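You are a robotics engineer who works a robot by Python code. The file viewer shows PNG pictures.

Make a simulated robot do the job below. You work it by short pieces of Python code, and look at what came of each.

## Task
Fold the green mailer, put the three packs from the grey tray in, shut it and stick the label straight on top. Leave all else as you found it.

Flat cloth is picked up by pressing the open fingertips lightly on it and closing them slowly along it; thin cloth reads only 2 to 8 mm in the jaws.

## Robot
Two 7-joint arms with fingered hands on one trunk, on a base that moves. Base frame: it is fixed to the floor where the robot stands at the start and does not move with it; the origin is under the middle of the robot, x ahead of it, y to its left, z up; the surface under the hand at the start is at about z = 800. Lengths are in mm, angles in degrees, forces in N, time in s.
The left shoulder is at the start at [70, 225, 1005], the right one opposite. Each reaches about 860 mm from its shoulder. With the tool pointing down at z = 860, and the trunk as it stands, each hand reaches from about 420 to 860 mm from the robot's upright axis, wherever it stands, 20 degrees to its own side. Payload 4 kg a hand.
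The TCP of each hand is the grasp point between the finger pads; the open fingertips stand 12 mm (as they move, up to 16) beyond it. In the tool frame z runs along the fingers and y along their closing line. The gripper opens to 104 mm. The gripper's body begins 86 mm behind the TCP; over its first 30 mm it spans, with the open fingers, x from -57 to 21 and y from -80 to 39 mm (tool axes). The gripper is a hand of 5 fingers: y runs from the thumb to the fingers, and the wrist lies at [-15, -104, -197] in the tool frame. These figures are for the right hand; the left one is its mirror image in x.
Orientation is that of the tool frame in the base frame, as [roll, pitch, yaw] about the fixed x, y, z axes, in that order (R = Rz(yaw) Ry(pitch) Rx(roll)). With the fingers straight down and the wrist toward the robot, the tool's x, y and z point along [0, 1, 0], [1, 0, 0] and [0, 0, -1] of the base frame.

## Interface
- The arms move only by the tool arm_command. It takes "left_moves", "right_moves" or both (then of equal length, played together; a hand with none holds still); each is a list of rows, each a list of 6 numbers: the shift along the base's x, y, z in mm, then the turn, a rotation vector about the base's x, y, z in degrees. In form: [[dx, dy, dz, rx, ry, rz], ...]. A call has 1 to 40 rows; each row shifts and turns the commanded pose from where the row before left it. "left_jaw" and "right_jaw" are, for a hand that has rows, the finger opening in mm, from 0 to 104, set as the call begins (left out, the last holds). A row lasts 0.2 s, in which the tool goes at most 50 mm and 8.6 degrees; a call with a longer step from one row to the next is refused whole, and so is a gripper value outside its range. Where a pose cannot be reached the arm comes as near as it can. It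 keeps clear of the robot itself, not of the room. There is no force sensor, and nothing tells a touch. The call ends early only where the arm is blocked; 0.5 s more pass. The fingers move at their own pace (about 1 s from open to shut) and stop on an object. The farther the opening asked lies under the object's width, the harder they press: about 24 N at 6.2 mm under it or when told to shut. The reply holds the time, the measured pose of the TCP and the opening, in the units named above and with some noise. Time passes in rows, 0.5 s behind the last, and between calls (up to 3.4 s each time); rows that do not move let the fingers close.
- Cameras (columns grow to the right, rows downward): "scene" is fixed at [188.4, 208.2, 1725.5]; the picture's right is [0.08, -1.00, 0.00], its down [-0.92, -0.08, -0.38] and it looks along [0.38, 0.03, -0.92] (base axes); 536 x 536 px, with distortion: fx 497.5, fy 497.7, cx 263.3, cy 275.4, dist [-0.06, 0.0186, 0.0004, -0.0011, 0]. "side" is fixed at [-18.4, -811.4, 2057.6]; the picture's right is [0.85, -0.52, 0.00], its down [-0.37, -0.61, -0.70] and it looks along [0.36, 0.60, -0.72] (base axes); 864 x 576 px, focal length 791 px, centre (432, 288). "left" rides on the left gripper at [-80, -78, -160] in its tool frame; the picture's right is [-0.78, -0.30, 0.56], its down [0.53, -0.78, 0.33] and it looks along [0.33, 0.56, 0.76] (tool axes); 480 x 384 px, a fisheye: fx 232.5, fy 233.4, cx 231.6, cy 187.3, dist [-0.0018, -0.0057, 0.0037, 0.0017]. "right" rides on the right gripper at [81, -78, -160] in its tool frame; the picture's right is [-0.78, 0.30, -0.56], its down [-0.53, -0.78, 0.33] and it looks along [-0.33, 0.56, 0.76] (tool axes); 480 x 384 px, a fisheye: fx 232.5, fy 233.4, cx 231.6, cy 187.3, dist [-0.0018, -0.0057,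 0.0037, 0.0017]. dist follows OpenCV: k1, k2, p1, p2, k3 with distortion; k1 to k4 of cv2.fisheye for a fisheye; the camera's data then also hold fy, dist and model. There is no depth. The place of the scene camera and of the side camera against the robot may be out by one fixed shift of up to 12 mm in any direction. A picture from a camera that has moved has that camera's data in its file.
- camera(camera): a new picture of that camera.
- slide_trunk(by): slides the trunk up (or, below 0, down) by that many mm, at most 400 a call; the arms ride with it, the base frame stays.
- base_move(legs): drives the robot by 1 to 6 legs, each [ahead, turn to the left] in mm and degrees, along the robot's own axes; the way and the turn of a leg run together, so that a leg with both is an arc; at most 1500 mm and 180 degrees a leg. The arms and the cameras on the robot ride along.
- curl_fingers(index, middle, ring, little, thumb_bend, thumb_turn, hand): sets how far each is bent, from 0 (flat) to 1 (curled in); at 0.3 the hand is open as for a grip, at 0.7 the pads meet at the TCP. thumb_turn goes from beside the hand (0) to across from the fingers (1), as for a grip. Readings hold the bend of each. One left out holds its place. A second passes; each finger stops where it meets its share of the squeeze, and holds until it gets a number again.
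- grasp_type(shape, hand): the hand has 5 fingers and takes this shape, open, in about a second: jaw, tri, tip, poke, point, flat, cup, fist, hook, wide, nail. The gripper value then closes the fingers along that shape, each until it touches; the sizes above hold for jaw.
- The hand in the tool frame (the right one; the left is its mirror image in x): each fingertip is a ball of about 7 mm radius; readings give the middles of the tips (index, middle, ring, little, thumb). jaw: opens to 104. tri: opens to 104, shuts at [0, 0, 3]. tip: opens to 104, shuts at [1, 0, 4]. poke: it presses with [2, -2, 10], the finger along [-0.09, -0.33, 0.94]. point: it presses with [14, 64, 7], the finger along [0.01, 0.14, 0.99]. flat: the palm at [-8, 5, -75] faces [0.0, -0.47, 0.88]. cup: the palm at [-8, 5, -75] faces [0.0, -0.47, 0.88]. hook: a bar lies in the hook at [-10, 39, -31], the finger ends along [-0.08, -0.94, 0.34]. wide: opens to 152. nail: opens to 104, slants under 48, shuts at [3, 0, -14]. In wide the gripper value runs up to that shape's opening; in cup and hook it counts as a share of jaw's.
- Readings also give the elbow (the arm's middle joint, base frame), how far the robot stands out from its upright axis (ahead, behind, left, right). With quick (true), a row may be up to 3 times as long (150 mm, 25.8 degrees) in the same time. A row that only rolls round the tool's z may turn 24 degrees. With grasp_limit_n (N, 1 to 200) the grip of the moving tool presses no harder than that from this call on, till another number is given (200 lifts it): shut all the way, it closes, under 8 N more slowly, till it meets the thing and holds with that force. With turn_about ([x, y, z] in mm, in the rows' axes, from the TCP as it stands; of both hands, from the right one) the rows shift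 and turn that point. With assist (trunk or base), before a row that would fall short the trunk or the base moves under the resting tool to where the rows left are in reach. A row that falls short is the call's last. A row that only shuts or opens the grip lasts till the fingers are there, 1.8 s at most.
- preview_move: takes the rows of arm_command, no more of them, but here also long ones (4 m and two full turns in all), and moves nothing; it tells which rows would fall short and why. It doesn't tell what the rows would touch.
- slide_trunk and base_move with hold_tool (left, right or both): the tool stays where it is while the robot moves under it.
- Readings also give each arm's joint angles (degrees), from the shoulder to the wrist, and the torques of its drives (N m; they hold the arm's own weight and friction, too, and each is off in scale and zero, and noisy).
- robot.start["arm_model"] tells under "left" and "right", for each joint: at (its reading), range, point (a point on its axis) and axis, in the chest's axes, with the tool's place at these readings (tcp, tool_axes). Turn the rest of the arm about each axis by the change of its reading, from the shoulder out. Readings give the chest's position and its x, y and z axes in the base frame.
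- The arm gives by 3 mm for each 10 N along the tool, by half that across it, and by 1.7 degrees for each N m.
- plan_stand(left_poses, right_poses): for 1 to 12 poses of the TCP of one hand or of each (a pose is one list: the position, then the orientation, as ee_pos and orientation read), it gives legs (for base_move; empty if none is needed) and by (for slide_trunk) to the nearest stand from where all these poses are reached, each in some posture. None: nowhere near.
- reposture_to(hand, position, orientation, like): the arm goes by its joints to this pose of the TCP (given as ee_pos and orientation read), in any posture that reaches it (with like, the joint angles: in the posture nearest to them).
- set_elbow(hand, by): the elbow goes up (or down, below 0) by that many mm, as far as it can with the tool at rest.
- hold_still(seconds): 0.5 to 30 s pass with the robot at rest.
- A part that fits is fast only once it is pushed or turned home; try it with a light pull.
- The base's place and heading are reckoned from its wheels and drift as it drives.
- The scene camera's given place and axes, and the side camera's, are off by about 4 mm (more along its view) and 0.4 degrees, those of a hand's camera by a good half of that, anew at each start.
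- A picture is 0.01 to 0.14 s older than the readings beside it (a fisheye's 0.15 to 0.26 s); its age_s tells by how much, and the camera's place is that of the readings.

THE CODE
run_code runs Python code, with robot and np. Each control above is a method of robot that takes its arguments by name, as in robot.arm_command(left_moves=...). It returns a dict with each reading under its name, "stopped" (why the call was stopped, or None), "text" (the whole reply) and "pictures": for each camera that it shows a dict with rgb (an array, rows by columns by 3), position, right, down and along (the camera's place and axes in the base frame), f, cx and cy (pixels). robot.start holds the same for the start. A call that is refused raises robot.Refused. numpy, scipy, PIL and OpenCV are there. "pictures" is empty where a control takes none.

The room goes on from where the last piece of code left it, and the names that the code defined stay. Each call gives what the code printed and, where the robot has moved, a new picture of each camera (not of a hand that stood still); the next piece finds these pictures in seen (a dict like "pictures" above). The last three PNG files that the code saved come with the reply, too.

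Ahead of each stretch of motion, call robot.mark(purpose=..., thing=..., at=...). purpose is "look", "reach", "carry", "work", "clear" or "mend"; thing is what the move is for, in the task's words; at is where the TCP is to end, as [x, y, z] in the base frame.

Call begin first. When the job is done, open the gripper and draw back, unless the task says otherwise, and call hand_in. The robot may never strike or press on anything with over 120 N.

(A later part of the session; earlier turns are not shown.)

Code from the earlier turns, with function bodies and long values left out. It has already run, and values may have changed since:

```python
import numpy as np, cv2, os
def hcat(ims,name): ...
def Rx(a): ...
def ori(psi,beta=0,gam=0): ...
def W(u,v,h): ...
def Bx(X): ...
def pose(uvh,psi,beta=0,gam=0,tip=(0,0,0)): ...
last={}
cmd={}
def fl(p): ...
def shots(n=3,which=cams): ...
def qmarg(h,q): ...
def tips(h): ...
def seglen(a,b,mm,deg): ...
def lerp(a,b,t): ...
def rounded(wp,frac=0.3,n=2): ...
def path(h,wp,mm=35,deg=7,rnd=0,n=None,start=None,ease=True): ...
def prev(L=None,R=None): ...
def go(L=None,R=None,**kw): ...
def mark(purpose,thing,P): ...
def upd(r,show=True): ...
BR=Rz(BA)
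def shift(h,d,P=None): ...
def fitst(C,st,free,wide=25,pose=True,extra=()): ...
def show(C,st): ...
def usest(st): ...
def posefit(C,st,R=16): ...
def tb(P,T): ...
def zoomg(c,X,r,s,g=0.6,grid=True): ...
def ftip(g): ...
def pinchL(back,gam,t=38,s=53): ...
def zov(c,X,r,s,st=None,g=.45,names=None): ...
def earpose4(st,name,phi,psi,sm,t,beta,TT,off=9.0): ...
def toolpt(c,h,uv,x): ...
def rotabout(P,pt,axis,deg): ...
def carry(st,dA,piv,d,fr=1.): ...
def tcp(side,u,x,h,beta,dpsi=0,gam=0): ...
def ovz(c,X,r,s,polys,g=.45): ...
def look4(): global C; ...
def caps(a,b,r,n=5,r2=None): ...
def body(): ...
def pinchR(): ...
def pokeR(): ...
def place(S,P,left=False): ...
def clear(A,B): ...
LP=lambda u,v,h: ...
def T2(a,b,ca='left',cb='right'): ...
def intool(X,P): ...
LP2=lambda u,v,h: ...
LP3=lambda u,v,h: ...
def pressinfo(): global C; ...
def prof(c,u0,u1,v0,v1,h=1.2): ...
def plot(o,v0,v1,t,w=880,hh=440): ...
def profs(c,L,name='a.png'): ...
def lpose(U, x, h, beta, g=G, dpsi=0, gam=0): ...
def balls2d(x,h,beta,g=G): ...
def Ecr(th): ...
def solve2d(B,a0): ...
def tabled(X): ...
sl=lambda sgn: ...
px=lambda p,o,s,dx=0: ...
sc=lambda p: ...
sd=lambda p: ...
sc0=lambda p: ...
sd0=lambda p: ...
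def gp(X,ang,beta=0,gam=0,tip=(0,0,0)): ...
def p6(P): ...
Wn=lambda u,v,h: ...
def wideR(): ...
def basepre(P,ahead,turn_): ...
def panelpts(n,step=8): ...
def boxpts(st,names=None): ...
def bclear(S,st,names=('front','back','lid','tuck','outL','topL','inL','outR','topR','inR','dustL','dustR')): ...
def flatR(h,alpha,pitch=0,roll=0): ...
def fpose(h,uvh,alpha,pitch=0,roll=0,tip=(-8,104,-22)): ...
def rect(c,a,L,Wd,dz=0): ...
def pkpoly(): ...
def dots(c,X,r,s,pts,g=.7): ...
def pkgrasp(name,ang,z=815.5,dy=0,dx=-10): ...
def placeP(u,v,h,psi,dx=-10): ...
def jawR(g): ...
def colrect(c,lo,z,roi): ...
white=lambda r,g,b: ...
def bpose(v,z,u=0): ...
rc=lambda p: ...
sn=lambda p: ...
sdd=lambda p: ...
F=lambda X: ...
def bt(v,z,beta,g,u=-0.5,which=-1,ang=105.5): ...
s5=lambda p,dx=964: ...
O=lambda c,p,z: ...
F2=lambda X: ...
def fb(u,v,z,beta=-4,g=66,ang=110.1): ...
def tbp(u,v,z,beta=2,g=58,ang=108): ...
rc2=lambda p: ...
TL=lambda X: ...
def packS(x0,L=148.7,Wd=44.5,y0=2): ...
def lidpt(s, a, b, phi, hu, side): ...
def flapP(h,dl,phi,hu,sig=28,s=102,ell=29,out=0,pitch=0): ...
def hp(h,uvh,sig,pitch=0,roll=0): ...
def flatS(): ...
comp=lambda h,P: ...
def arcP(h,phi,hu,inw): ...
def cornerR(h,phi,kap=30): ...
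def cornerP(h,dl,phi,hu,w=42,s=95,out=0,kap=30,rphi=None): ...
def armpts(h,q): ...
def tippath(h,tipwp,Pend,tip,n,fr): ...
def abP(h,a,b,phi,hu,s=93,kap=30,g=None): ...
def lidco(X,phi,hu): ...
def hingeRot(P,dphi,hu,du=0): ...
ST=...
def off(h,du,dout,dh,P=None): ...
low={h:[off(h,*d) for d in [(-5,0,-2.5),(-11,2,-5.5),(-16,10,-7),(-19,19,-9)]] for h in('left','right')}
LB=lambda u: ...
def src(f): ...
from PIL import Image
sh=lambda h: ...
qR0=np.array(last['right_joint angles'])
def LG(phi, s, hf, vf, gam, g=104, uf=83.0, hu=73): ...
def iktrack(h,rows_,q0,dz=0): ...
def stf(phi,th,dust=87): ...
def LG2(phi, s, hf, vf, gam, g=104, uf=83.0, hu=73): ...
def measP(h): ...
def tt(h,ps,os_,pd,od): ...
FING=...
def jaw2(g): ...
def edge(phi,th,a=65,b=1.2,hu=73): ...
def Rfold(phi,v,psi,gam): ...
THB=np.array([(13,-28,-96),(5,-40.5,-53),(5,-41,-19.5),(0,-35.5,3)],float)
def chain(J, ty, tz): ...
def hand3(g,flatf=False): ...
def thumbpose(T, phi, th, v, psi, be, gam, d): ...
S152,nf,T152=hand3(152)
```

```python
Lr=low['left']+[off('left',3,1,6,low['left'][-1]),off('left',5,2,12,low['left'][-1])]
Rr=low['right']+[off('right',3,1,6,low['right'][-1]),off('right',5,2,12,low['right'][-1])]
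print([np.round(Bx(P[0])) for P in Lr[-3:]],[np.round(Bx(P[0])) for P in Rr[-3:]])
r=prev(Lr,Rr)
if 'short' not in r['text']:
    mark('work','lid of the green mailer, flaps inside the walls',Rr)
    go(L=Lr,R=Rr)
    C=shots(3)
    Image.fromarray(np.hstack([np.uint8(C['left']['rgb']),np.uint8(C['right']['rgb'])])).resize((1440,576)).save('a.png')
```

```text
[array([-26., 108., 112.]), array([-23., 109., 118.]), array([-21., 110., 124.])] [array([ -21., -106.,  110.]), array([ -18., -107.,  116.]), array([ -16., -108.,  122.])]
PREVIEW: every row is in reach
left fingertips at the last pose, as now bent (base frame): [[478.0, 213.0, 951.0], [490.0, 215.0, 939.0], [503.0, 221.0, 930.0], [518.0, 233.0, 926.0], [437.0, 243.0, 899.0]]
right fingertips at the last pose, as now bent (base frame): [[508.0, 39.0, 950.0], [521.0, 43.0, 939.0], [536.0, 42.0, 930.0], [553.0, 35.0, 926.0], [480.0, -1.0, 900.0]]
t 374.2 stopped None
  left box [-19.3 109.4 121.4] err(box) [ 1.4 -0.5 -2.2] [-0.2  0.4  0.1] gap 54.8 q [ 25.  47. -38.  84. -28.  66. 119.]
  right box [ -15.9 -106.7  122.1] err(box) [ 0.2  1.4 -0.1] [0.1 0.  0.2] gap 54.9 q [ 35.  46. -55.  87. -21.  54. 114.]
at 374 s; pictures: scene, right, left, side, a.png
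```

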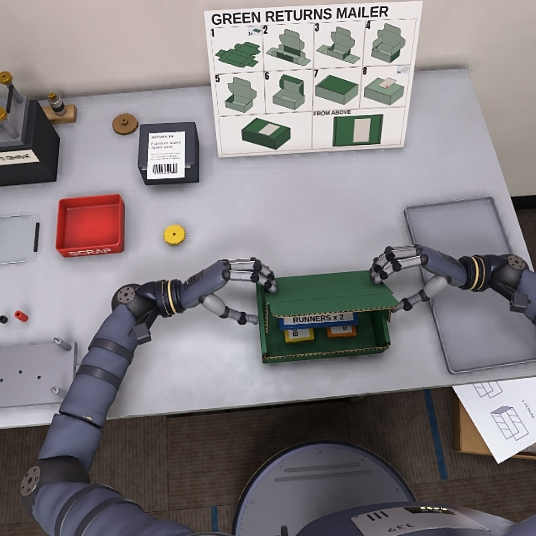

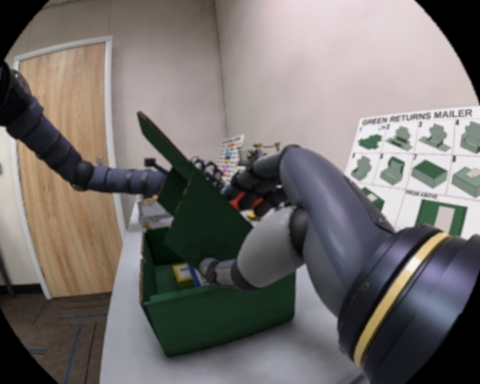

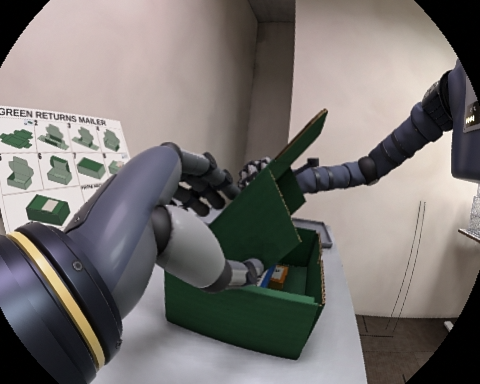

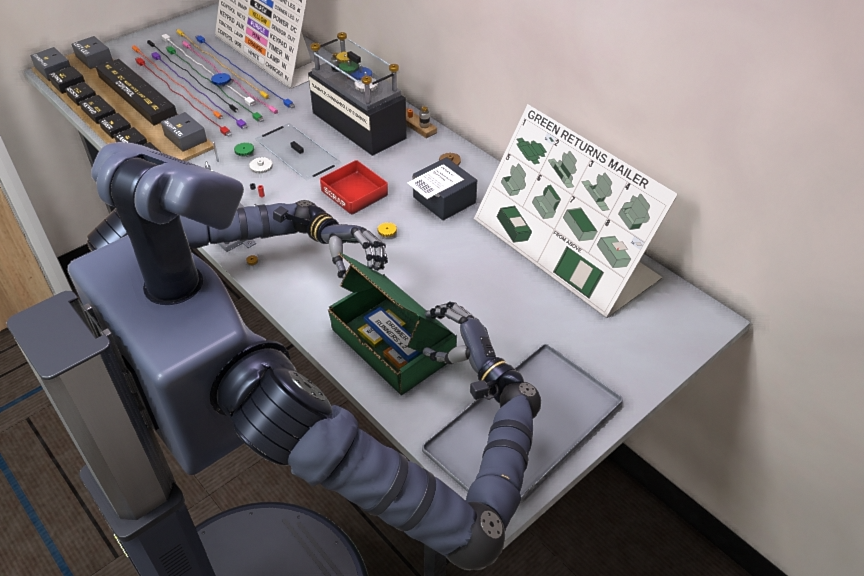

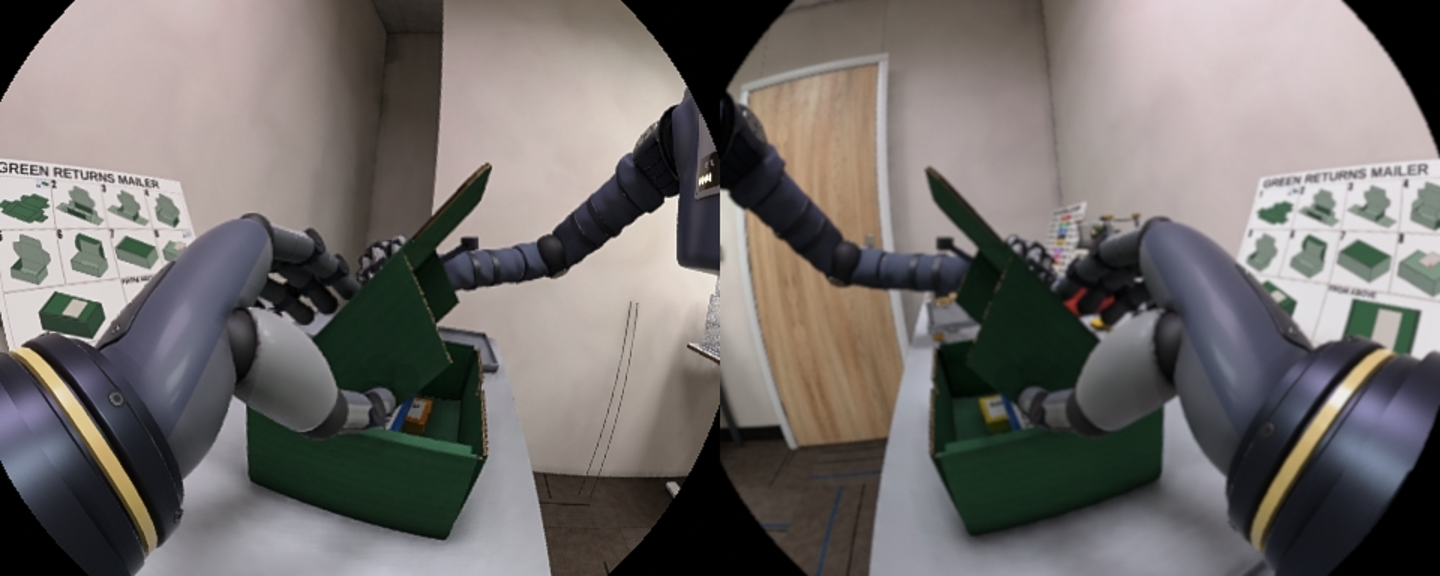

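```python
C=shots(6)
st=dict(ST);d=BR@np.array([-22,0,0]);st['x']+=d[0];st['y']+=d[1];st['lid']=40;st['dustL']=st['dustR']=90
st=posefit(C,st);print(st if not isinstance(st,tuple) else st[0])
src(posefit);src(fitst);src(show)
```

```text
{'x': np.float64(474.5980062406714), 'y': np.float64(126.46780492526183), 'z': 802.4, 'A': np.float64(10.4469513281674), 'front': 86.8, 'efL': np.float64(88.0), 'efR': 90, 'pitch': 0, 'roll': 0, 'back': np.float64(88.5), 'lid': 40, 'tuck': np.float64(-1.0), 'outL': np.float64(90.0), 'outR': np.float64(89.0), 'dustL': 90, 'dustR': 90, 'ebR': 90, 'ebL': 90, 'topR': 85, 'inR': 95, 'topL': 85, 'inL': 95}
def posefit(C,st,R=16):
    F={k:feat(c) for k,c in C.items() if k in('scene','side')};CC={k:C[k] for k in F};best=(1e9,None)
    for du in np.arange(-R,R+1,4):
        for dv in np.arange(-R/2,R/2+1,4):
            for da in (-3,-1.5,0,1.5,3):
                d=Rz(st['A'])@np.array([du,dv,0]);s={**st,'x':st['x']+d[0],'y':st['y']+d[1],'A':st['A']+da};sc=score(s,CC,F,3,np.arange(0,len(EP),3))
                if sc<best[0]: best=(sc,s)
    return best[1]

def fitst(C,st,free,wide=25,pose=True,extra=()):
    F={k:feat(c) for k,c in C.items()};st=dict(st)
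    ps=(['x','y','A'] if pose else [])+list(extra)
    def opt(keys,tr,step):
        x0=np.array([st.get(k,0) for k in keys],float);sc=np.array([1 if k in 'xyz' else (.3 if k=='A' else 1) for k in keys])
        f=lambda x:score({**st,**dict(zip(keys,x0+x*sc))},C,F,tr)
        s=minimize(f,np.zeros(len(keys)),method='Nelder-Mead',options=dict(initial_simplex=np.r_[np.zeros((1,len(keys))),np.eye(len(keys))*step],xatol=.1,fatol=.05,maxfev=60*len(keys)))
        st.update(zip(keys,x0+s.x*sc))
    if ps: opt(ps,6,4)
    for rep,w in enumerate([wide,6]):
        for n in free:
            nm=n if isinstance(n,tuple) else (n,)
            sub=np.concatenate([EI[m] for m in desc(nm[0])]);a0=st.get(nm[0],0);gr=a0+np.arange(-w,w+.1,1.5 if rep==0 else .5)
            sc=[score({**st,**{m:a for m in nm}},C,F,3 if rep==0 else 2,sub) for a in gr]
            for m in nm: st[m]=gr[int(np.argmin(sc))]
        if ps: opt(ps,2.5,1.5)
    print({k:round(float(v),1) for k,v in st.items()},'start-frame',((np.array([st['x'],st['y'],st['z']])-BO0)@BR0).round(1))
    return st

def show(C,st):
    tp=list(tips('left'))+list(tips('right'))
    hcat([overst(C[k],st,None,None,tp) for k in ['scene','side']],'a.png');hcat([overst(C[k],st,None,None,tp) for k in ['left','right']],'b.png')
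at 374 s; pictures: none, as the robot has not moved
```

```python
st=fitst(C,st,['lid','back','tuck','dustL','dustR','front'],12)
show(C,st)
ST=st;usest(ST)
hcat([zoomg(C['scene'],W(0,0,90),85,7,0.5)],'p1.png')
print([np.round(Bx(x)) for x in tips('left')]);print([np.round(Bx(x)) for x in tips('right')])
```

```text
{'x': 472.0, 'y': 125.3, 'z': 802.4, 'A': 10.3, 'front': 87.8, 'efL': 88.0, 'efR': 90.0, 'pitch': 0.0, 'roll': 0.0, 'back': 88.5, 'lid': 40.0, 'tuck': -1.5, 'outL': 90.0, 'outR': 89.0, 'dustL': 90.0, 'dustR': 87.5, 'ebR': 90.0, 'ebL': 90.0, 'topR': 85.0, 'inR': 95.0, 'topL': 85.0, 'inL': 95.0} start-frame [ 15.5 -45.4  -0. ]
origin 237 222 scale 7
[array([ 22.,  86., 146.]), array([ 35.,  85., 135.]), array([ 47.,  88., 127.]), array([ 66.,  97., 122.]), array([-13., 121.,  95.])]
[array([ 20., -89., 147.]), array([ 32., -90., 137.]), array([ 48., -94., 127.]), array([  63., -102.,  123.]), array([ -15., -124.,   98.])]
at 374 s; pictures: a.png, b.png, p1.png
```

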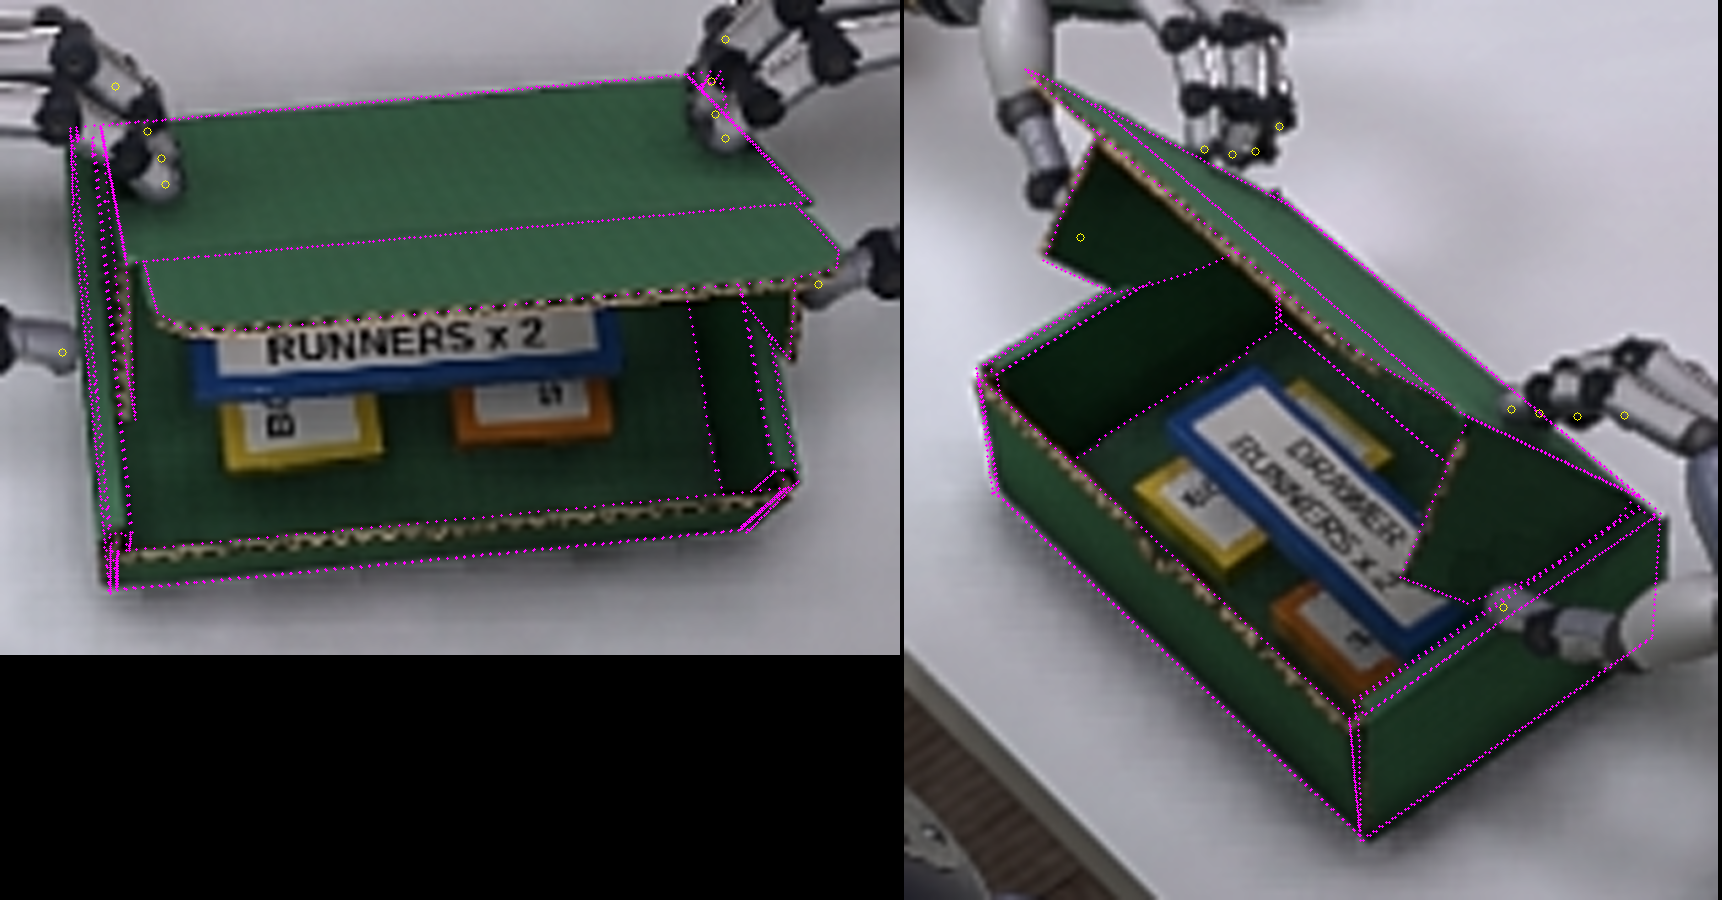

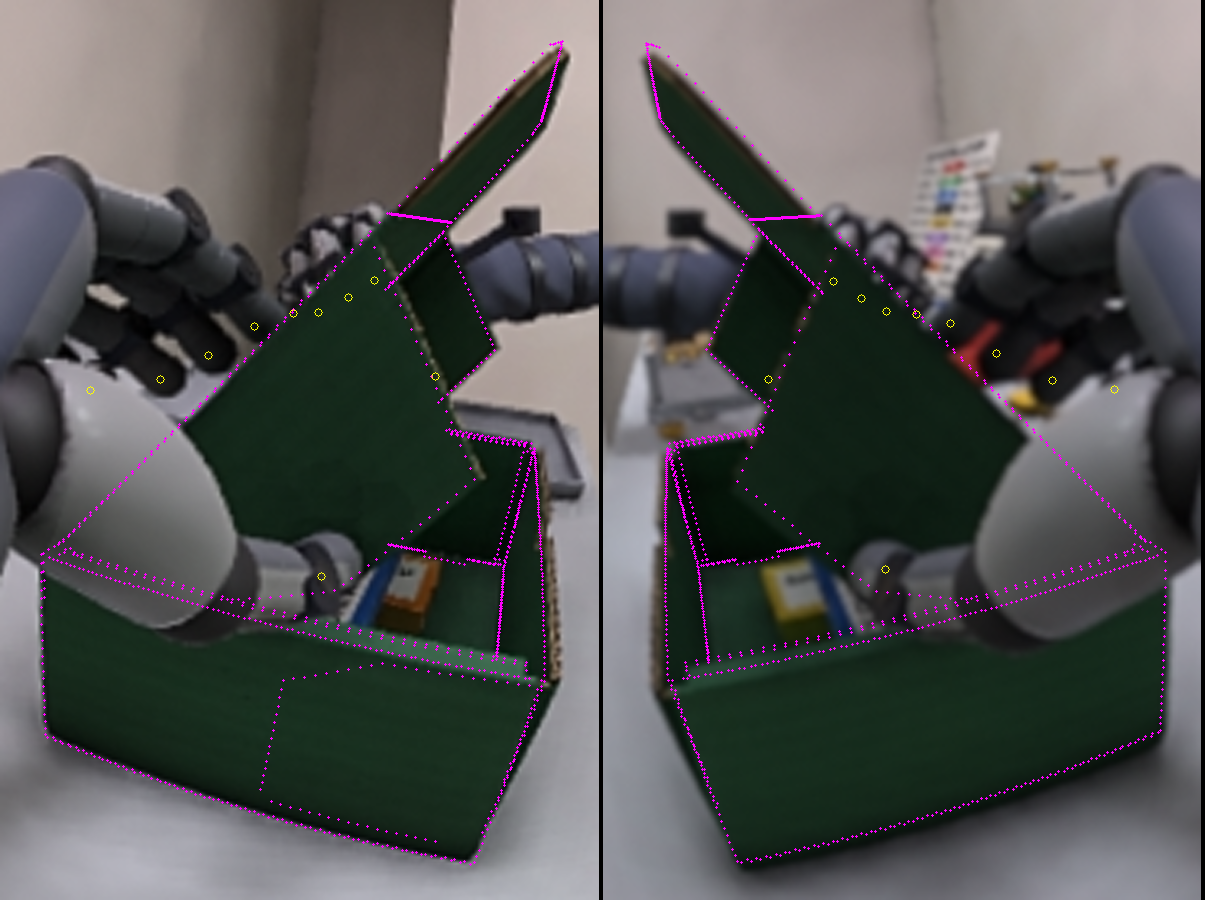

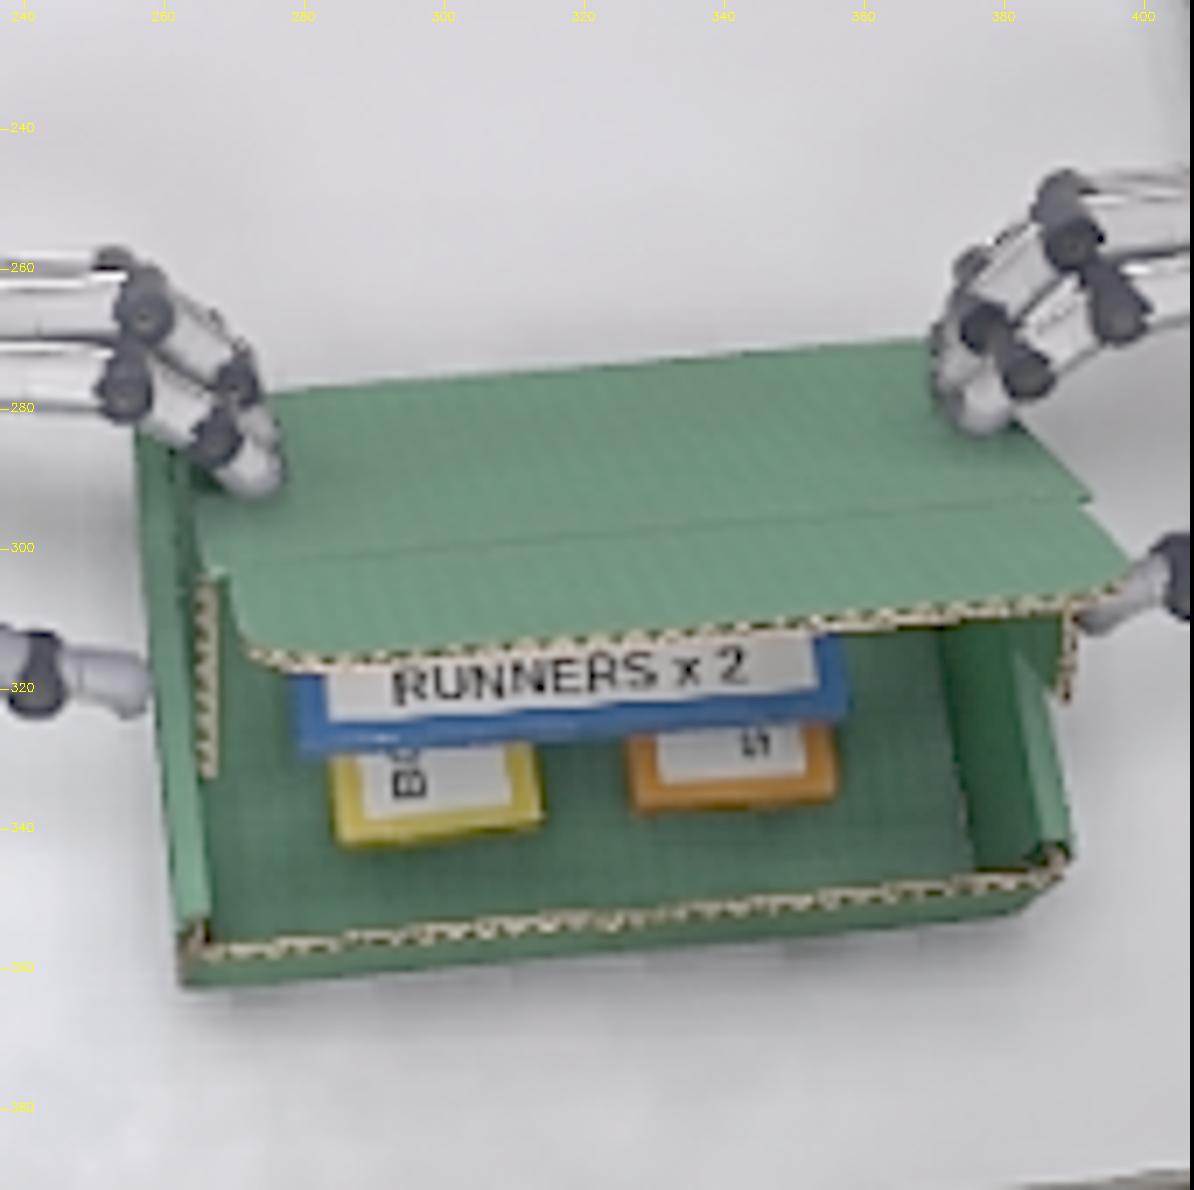

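```python
qL0=np.array(last['left_joint angles']);qR0=np.array(last['right_joint angles'])
TI={h:np.array(last[h+'_fingertips'][0]) for h in ['left','right']}
def idxP(h,s,phi,vv,kap,rphi,a=-7.):
    sd=1 if h=='left' else -1;R=cornerR(h,rphi,kap);u,_,hh=lidpt(s,a,0,phi,73,sd)
    return (W(u,sd*vv,hh)-R@TI[h],R)
press={}
for h in ['left','right']:
    v0=abs(Bx(tips(h)[0])[1])
    press[h]=[idxP(h,s,phi,v0,kap,rp) for s,phi,kap,rp in [(88,48,34,42),(85,41,41,35),(83,33,47,28),(82,25,52,21),(82,19,55,16),(82,16,56,13)]]
    T=np.array(last[h+'_fingertips'])
    for P,phi in zip([cmd[h]]+press[h],[51.5,48,41,33,25,19,16]):
        b=tb(P,T);S=place(hand3(55)[0],P,h=='left')
        print(h,b[0],b[4],[lidco(P[0]+P[1]@t,phi,73)[1] for t in T[:4]],bclear(S,stf(phi,0),['topL','topR','outL','outR']),'minh',round((S[0][:,2]-S[1]).min()-802))
    print([round(seglen(a,b,50,8.6),2) for a,b in zip([cmd[h]]+press[h],press[h])])
for v in [0,25]:
 for psi,gam in [(0,10),(0,20),(-8,15)]:
    WP=[];info=[]
    for th,be,d in [(0,-22,26),(20,-14,27),(45,-4,27),(70,3,25),(88,8,12)]:
        P,e=thumbpose(T152,38,th,v,psi,be,gam,d);WP.append(P);S=place(S152[:nf],P)
        info.append((round(e),bclear(S,stf(38,th),['lid','tuck'])[0]))
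    rr=path('right',[shift('right',(0,-20,70)),shift('right',(-10,-20,20),WP[0])]+WP,25,6)
    o=iktrack('right',rr,qR0,0)
    print(v,psi,gam,'err',round(max(x[1] for x in o)),round(max(x[2] for x in o)),'marg',min(qmarg('right',x[0]) for x in o),'qend',np.round(o[-1][0]),info)
```

```text
left [ 20.  86. 148.] [-15. 122.  97.] [np.float64(-6.7), np.float64(-10.3), np.float64(-15.0), np.float64(-26.5)] (20, 'outL') minh 74
left [ 19.  86. 141.] [-15. 126.  93.] [np.float64(-7.0), np.float64(-9.2), np.float64(-12.8), np.float64(-23.4)] (18, 'outL') minh 81
left [ 13.  86. 132.] [-12. 133.  85.] [np.float64(-7.0), np.float64(-9.2), np.float64(-13.1), np.float64(-24.7)] (16, 'outL') minh 80
left [  7.  86. 122.] [-10. 138.  77.] [np.float64(-7.0), np.float64(-8.9), np.float64(-12.8), np.float64(-24.8)] (17, 'outL') minh 71
left [  2.  86. 112.] [ -8. 142.  69.] [np.float64(-7.0), np.float64(-8.6), np.float64(-12.5), np.float64(-24.7)] (20, 'outL') minh 64
left [ -2.  86. 104.] [ -7. 144.  64.] [np.float64(-7.0), np.float64(-8.3), np.float64(-12.0), np.float64(-24.2)] (23, 'outL') minh 58
left [ -4.  86. 100.] [ -7. 145.  61.] [np.float64(-7.0), np.float64(-8.3), np.float64(-12.1), np.float64(-24.3)] (21, 'topL') minh 55
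[np.float64(0.49), np.float64(1.15), np.float64(1.07), np.float64(1.0), np.float64(0.68), np.float64(0.37)]
right [ 20. -91. 147.] [ -15. -126.   98.] [np.float64(-5.9), np.float64(-9.2), np.float64(-14.9), np.float64(-24.6)] (21, 'outR') minh 76
right [ 19. -89. 141.] [ -15. -128.   94.] [np.float64(-7.0), np.float64(-9.0), np.float64(-13.4), np.float64(-22.5)] (19, 'outR') minh 81
right [ 13. -89. 132.] [ -11. -135.   86.] [np.float64(-7.0), np.float64(-9.0), np.float64(-13.8), np.float64(-23.8)] (18, 'outR') minh 79
right [  7. -89. 122.] [  -9. -140.   77.] [np.float64(-7.0), np.float64(-8.8), np.float64(-13.6), np.float64(-24.0)] (20, 'outR') minh 71
right [  2. -89. 112.] [  -8. -144.   70.] [np.float64(-7.0), np.float64(-8.6), np.float64(-13.3), np.float64(-23.9)] (23, 'outR') minh 63
right [ -2. -89. 104.] [  -7. -146.   64.] [np.float64(-7.0), np.float64(-8.4), np.float64(-12.9), np.float64(-23.5)] (21, 'topR') minh 58
right [ -4. -89. 100.] [  -6. -147.   61.] [np.float64(-7.0), np.float64(-8.4), np.float64(-12.9), np.float64(-23.6)] (19, 'topR') minh 55
[np.float64(0.51), np.float64(1.15), np.float64(1.07), np.float64(1.0), np.float64(0.68), np.float64(0.37)]
0 0 10 err 0 0 marg (11, 3) qend [  77.   19. -101.  122.   26.  -88.  110.] [(-56, 13), (-48, 11), (-38, 12), (-31, 13), (-10, 17)]
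0 0 20 err 0 0 marg (15, 3) qend [ 66.  26. -92. 125.  18. -81. 107.] [(-57, 10), (-49, 8), (-39, 9), (-32, 5), (-10, 8)]
0 -8 15 err 0 0 marg (15, 4) qend [ 74.  21. -99. 124.  22. -92. 117.] [(-55, 8), (-47, 6), (-36, 7), (-29, 4), (-10, 9)]
25 0 10 err 0 0 marg (13, 3) qend [  78.   14. -101.  119.   27.  -89.  112.] [(-56, 13), (-48, 11), (-38, 12), (-31, 13), (-10, 17)]
25 0 20 err 0 0 marg (18, 3) qend [ 67.  21. -93. 122.  18. -83. 108.] [(-57, 10), (-49, 8), (-39, 9), (-32, 5), (-10, 8)]
25 -8 15 err 0 0 marg (15, 4) qend [  75.   16. -100.  121.   24.  -93.  119.] [(-55, 8), (-47, 6), (-36, 7), (-29, 4), (-10, 9)]
at 374 s; pictures: none, as the robot has not moved
```

```python
Lp=path('left',press['left'],14,7.5,n=7);Rp=path('right',press['right'],14,7.5,n=7)
Lstop=idxP('left',58,48,80,58,13)
Lup=path('left',[Lstop],14,6,n=7,start=Lp[-1])
Rvia=pose((-5,-150,205),55,5,12)
Rmid=(Rp[-1][0]+BR@np.array([8,-18,55.]),lerp(Rp[-1],Rvia,.45)[1])
Rup=path('right',[Rmid,Rvia],30,8,rnd=25,n=7,start=Rp[-1])
for h,rows_ in [('left',Lup),('right',Rup)]:
    for P in rows_:
        S=place(hand3(55)[0],P,h=='left')
        print(h,np.round(Bx(P[0])),tb(P,[TI[h]])[0],[bclear(S,stf(p,0)) for p in (16,36,47)])
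S=place(S152,Rvia);print('wide',[bclear(S,stf(p,0)) for p in (36,47)])
print(max(seglen(a,b,50,8.6) for a,b in zip([cmd['right']]+Rp+Rup,Rp+Rup)),max(seglen(a,b,50,8.6) for a,b in zip([cmd['left']]+Lp+Lup,Lp+Lup)))
r=prev(Lp+Lup,Rp+Rup)
```

```text
left [  2. 116.  85.] [ -0.  85. 102.] [(2, 'lid'), (-7, 'lid'), (-8, 'lid')]
left [  9. 115.  89.] [  7.  84. 105.] [(7, 'lid'), (-6, 'lid'), (-7, 'lid')]
left [ 16. 114.  92.] [ 14.  83. 108.] [(12, 'lid'), (-8, 'lid'), (-7, 'lid')]
left [ 23. 113.  95.] [ 21.  82. 111.] [(17, 'lid'), (-5, 'lid'), (-7, 'lid')]
left [ 31. 112.  98.] [ 29.  81. 114.] [(20, 'outL'), (2, 'lid'), (-6, 'lid')]
left [ 38. 111. 102.] [ 36.  80. 117.] [(21, 'outL'), (8, 'lid'), (-2, 'lid')]
left [ 42. 111. 103.] [ 39.  80. 119.] [(21, 'outL'), (12, 'lid'), (1, 'lid')]
right [ -55.   -0. -284.] [ -65.   25. -261.] [(191, 'outR'), (191, 'outR'), (191, 'outR')]
right [-164.  183. -792.] [-185.  187. -764.] [(715, 'outL'), (715, 'outL'), (715, 'outL')]
right [-227.   18.  -35.] [-246.   -3.  -14.] [(9, 'front'), (9, 'front'), (9, 'front')]
right [-247. -167.  722.] [-261. -198.  734.] [(486, 'tuck'), (423, 'tuck'), (394, 'tuck')]
right [-198. -350. 1341.] [-179. -372. 1321.] [(1219, 'tuck'), (1160, 'tuck'), (1133, 'tuck')]
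right [ -69. -217.  584.] [ -44. -197.  569.] [(454, 'tuck'), (390, 'tuck'), (361, 'tuck')]
right [  -5. -150.  205.] [  10. -118.  205.] [(105, 'lid'), (66, 'lid'), (40, 'lid')]
wide [(97, 'lid'), (73, 'lid')]
15.590728935353313 0.793411579023023
Traceback (most recent call last):
  File "code245", line 13, in <module>
    r=prev(Lp+Lup,Rp+Rup)
  File "code13", line 37, in prev
    r=robot.preview_move(**mk(L,R));print('PREVIEW:',r['text'][:700]);return r
Refused: row 14 goes too far
at 374 s; pictures: scene, side
```

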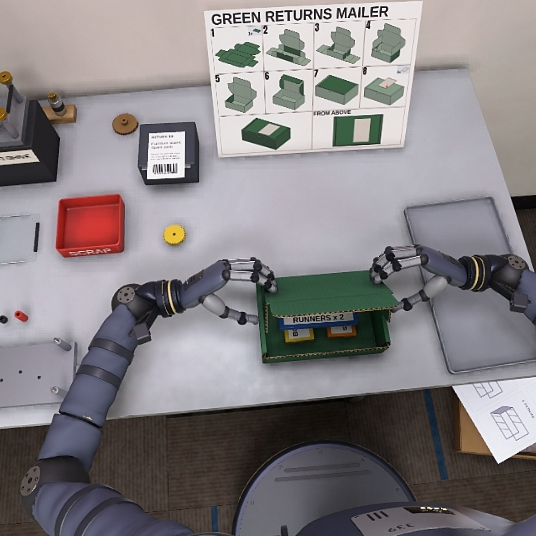

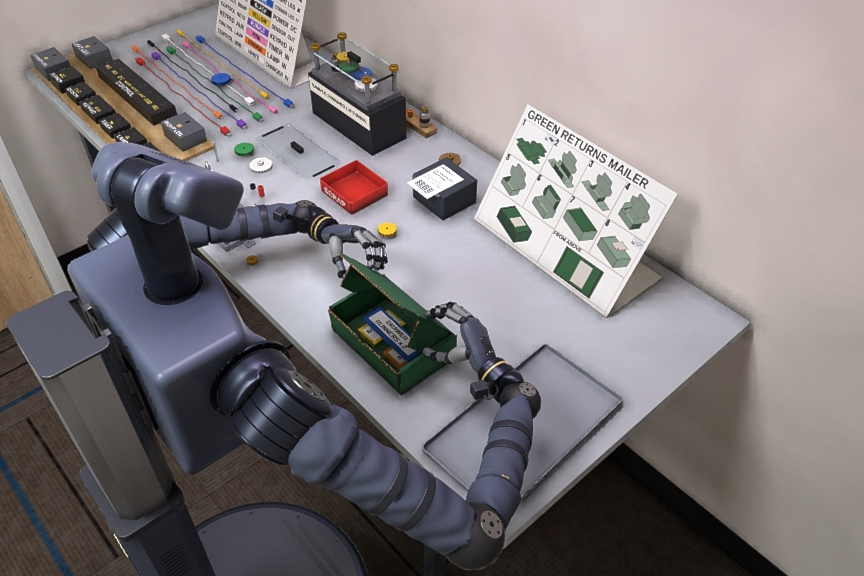

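```python
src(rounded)
Rup=path('right',[Rmid,Rvia],30,8,rnd=.4,n=8,start=Rp[-1])
Lup=path('left',[Lstop],14,6,n=8,start=Lp[-1])
for P in Rup:
    S=place(hand3(55)[0],P)
    print(np.round(Bx(P[0])),tb(P,[TI['right']])[0],[bclear(S,stf(p,0)) for p in (16,36,47)])
print(max(seglen(a,b,50,8.6) for a,b in zip([cmd['right']]+Rp+Rup,Rp+Rup)),max(seglen(a,b,50,8.6) for a,b in zip([cmd['left']]+Lp+Lup,Lp+Lup)))
r=prev(Lp+Lup,Rp+Rup)
```

```text
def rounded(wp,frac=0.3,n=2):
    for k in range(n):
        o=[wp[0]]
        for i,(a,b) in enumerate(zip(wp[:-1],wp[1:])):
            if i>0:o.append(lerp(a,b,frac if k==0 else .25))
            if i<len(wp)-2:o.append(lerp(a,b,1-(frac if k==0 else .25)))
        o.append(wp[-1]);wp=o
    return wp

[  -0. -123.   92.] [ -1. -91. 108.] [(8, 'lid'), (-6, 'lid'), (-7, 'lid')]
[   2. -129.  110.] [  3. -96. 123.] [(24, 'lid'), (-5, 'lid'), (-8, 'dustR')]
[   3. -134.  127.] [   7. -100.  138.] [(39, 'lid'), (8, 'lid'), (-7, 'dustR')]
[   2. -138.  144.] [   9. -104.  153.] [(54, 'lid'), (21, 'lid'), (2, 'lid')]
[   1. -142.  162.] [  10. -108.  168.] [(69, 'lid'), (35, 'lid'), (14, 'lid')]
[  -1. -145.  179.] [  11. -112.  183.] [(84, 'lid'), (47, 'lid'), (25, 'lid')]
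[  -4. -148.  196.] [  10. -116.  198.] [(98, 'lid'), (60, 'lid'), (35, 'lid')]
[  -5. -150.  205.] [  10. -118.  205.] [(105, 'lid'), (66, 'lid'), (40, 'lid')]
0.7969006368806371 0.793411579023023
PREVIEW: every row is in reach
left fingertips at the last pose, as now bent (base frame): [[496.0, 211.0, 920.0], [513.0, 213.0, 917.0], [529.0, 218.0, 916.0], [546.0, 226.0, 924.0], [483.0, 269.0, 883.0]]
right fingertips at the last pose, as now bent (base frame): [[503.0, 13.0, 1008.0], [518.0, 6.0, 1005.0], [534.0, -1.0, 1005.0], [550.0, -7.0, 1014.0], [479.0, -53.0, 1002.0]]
at 374 s; pictures: scene, side
```

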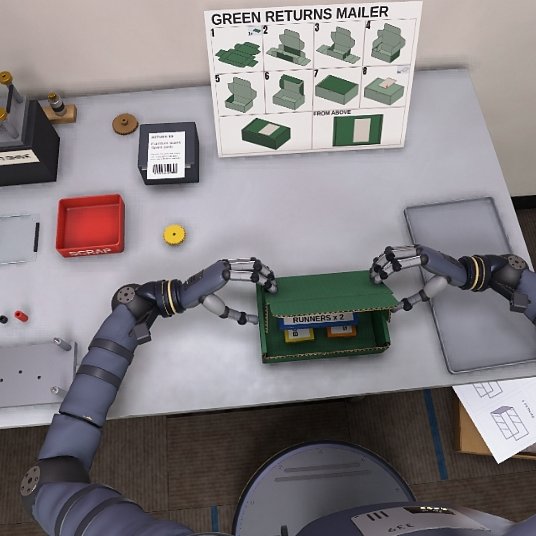

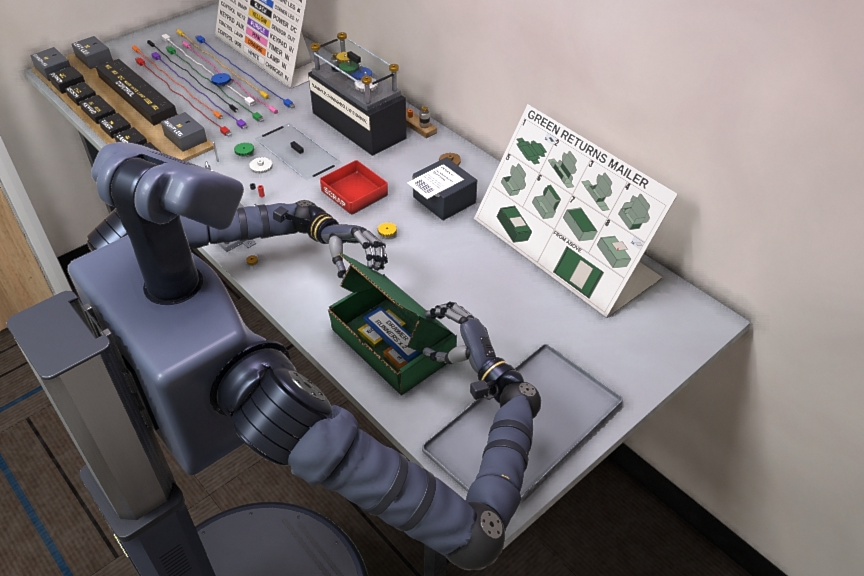

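```python
mark('work','lid of the green mailer, pressed down to set its crease',Rp)
go(L=Lp,R=Rp)
```

```text
t 376.1 stopped None
  left box [  0.1 115.3  83.8] err(box) [ 2.1 -0.7  0. ] [-0.1 -0.1 -0. ] gap 55.1 q [ 34.  51. -45.  91. -50.  67. 108.]
  right box [  -1.7 -120.4   82.4] err(box) [-0.  -0.1 -0.9] [ 0.1 -0.3  0. ] gap 54.4 q [ 47.  48. -64.  92. -45.  56. 108.]
at 376 s; pictures: scene, right, left, side
```

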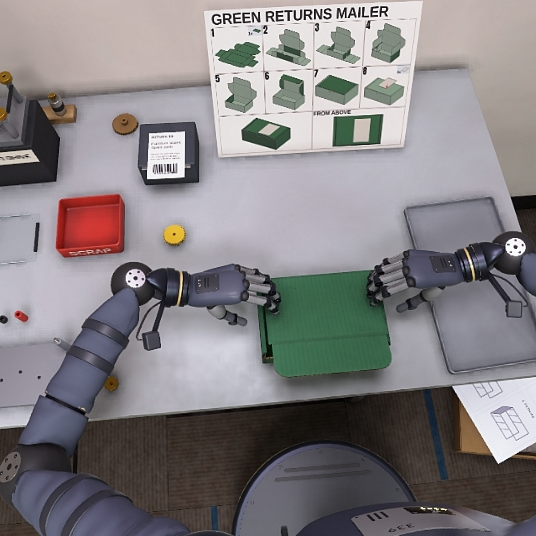

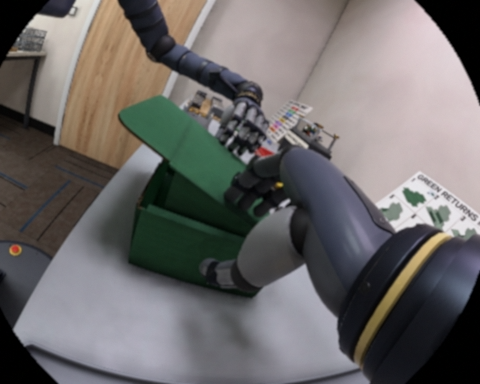

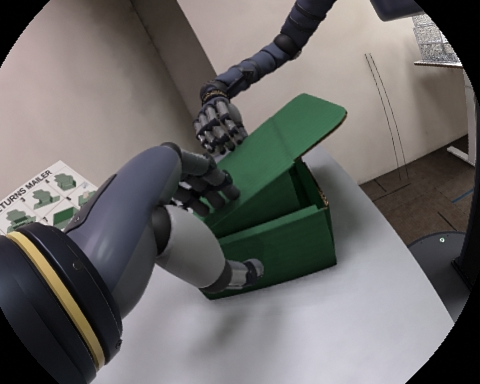

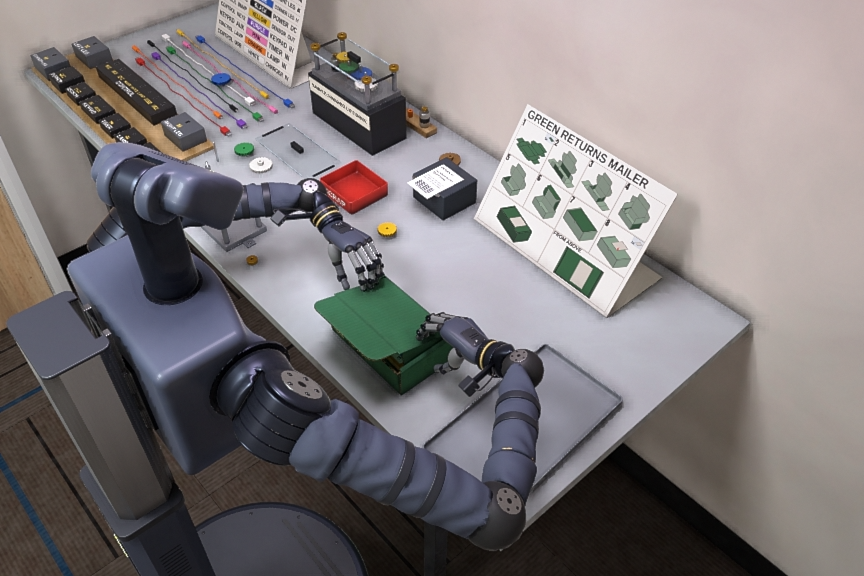

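```python
mark('reach','tuck flap of the green mailer',Rup)
go(L=Lup,R=Rup)
r=robot.grasp_type(shape='wide',hand='right');upd(r)
C=shots(5)
print(last['right_fingertips'],last['right_finger_gap'],last['right_bend'])
st=dict(ST);st['lid']=52;st['dustL']=st['dustR']=88
st=fitst(C,st,['lid','back','tuck','front'],24);show(C,st)
```

```text
t 378.6 stopped None
  left box [ 42.3 110.7 101.1] err(box) [ 0.7 -0.3 -2.2] [0.1 0.3 0.3] gap 55.0 q [ 42.  46. -47.  83. -53.  71. 112.]
  right box [  -3.7 -147.2  205. ] err(box) [ 1.3  2.8 -0. ] [-0. -0.  0.] gap 55.2 q [ 123.   53. -130.  119.  -60.   28.  172.]
t 379.5 stopped None
  left box [ 42.4 110.6 101.1] err(box) [ 0.8 -0.4 -2.2] [0.1 0.3 0.3] gap 55.0 q [ 42.  46. -47.  83. -53.  71. 112.]
  right box [  -4.9 -149.   205.2] err(box) [0.1 1.  0.2] [-0.1 -0.1  0.2] gap 149.2 q [ 123.   53. -130.  119.  -60.   28.  172.]
[[6.0, 82.2, -13.2], [-10.3, 81.8, -12.4], [-27.5, 79.5, -14.5], [-44.7, 72.4, -31.9], [-0.9, -81.7, -12.7]] 149.2 [0.15, 0.17, 0.16, 0.08, 0.0, 1.0]
{'x': 471.2, 'y': 124.9, 'z': 802.4, 'A': 10.8, 'front': 88.8, 'efL': 88.0, 'efR': 90.0, 'pitch': 0.0, 'roll': 0.0, 'back': 88.0, 'lid': 52.5, 'tuck': 2.5, 'outL': 90.0, 'outR': 89.0, 'dustL': 88.0, 'dustR': 88.0, 'ebR': 90.0, 'ebL': 90.0, 'topR': 85.0, 'inR': 95.0, 'topL': 85.0, 'inL': 95.0} start-frame [ 14.6 -45.6  -0. ]
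at 379 s; pictures: scene, right, left, side, a.png, b.png
```

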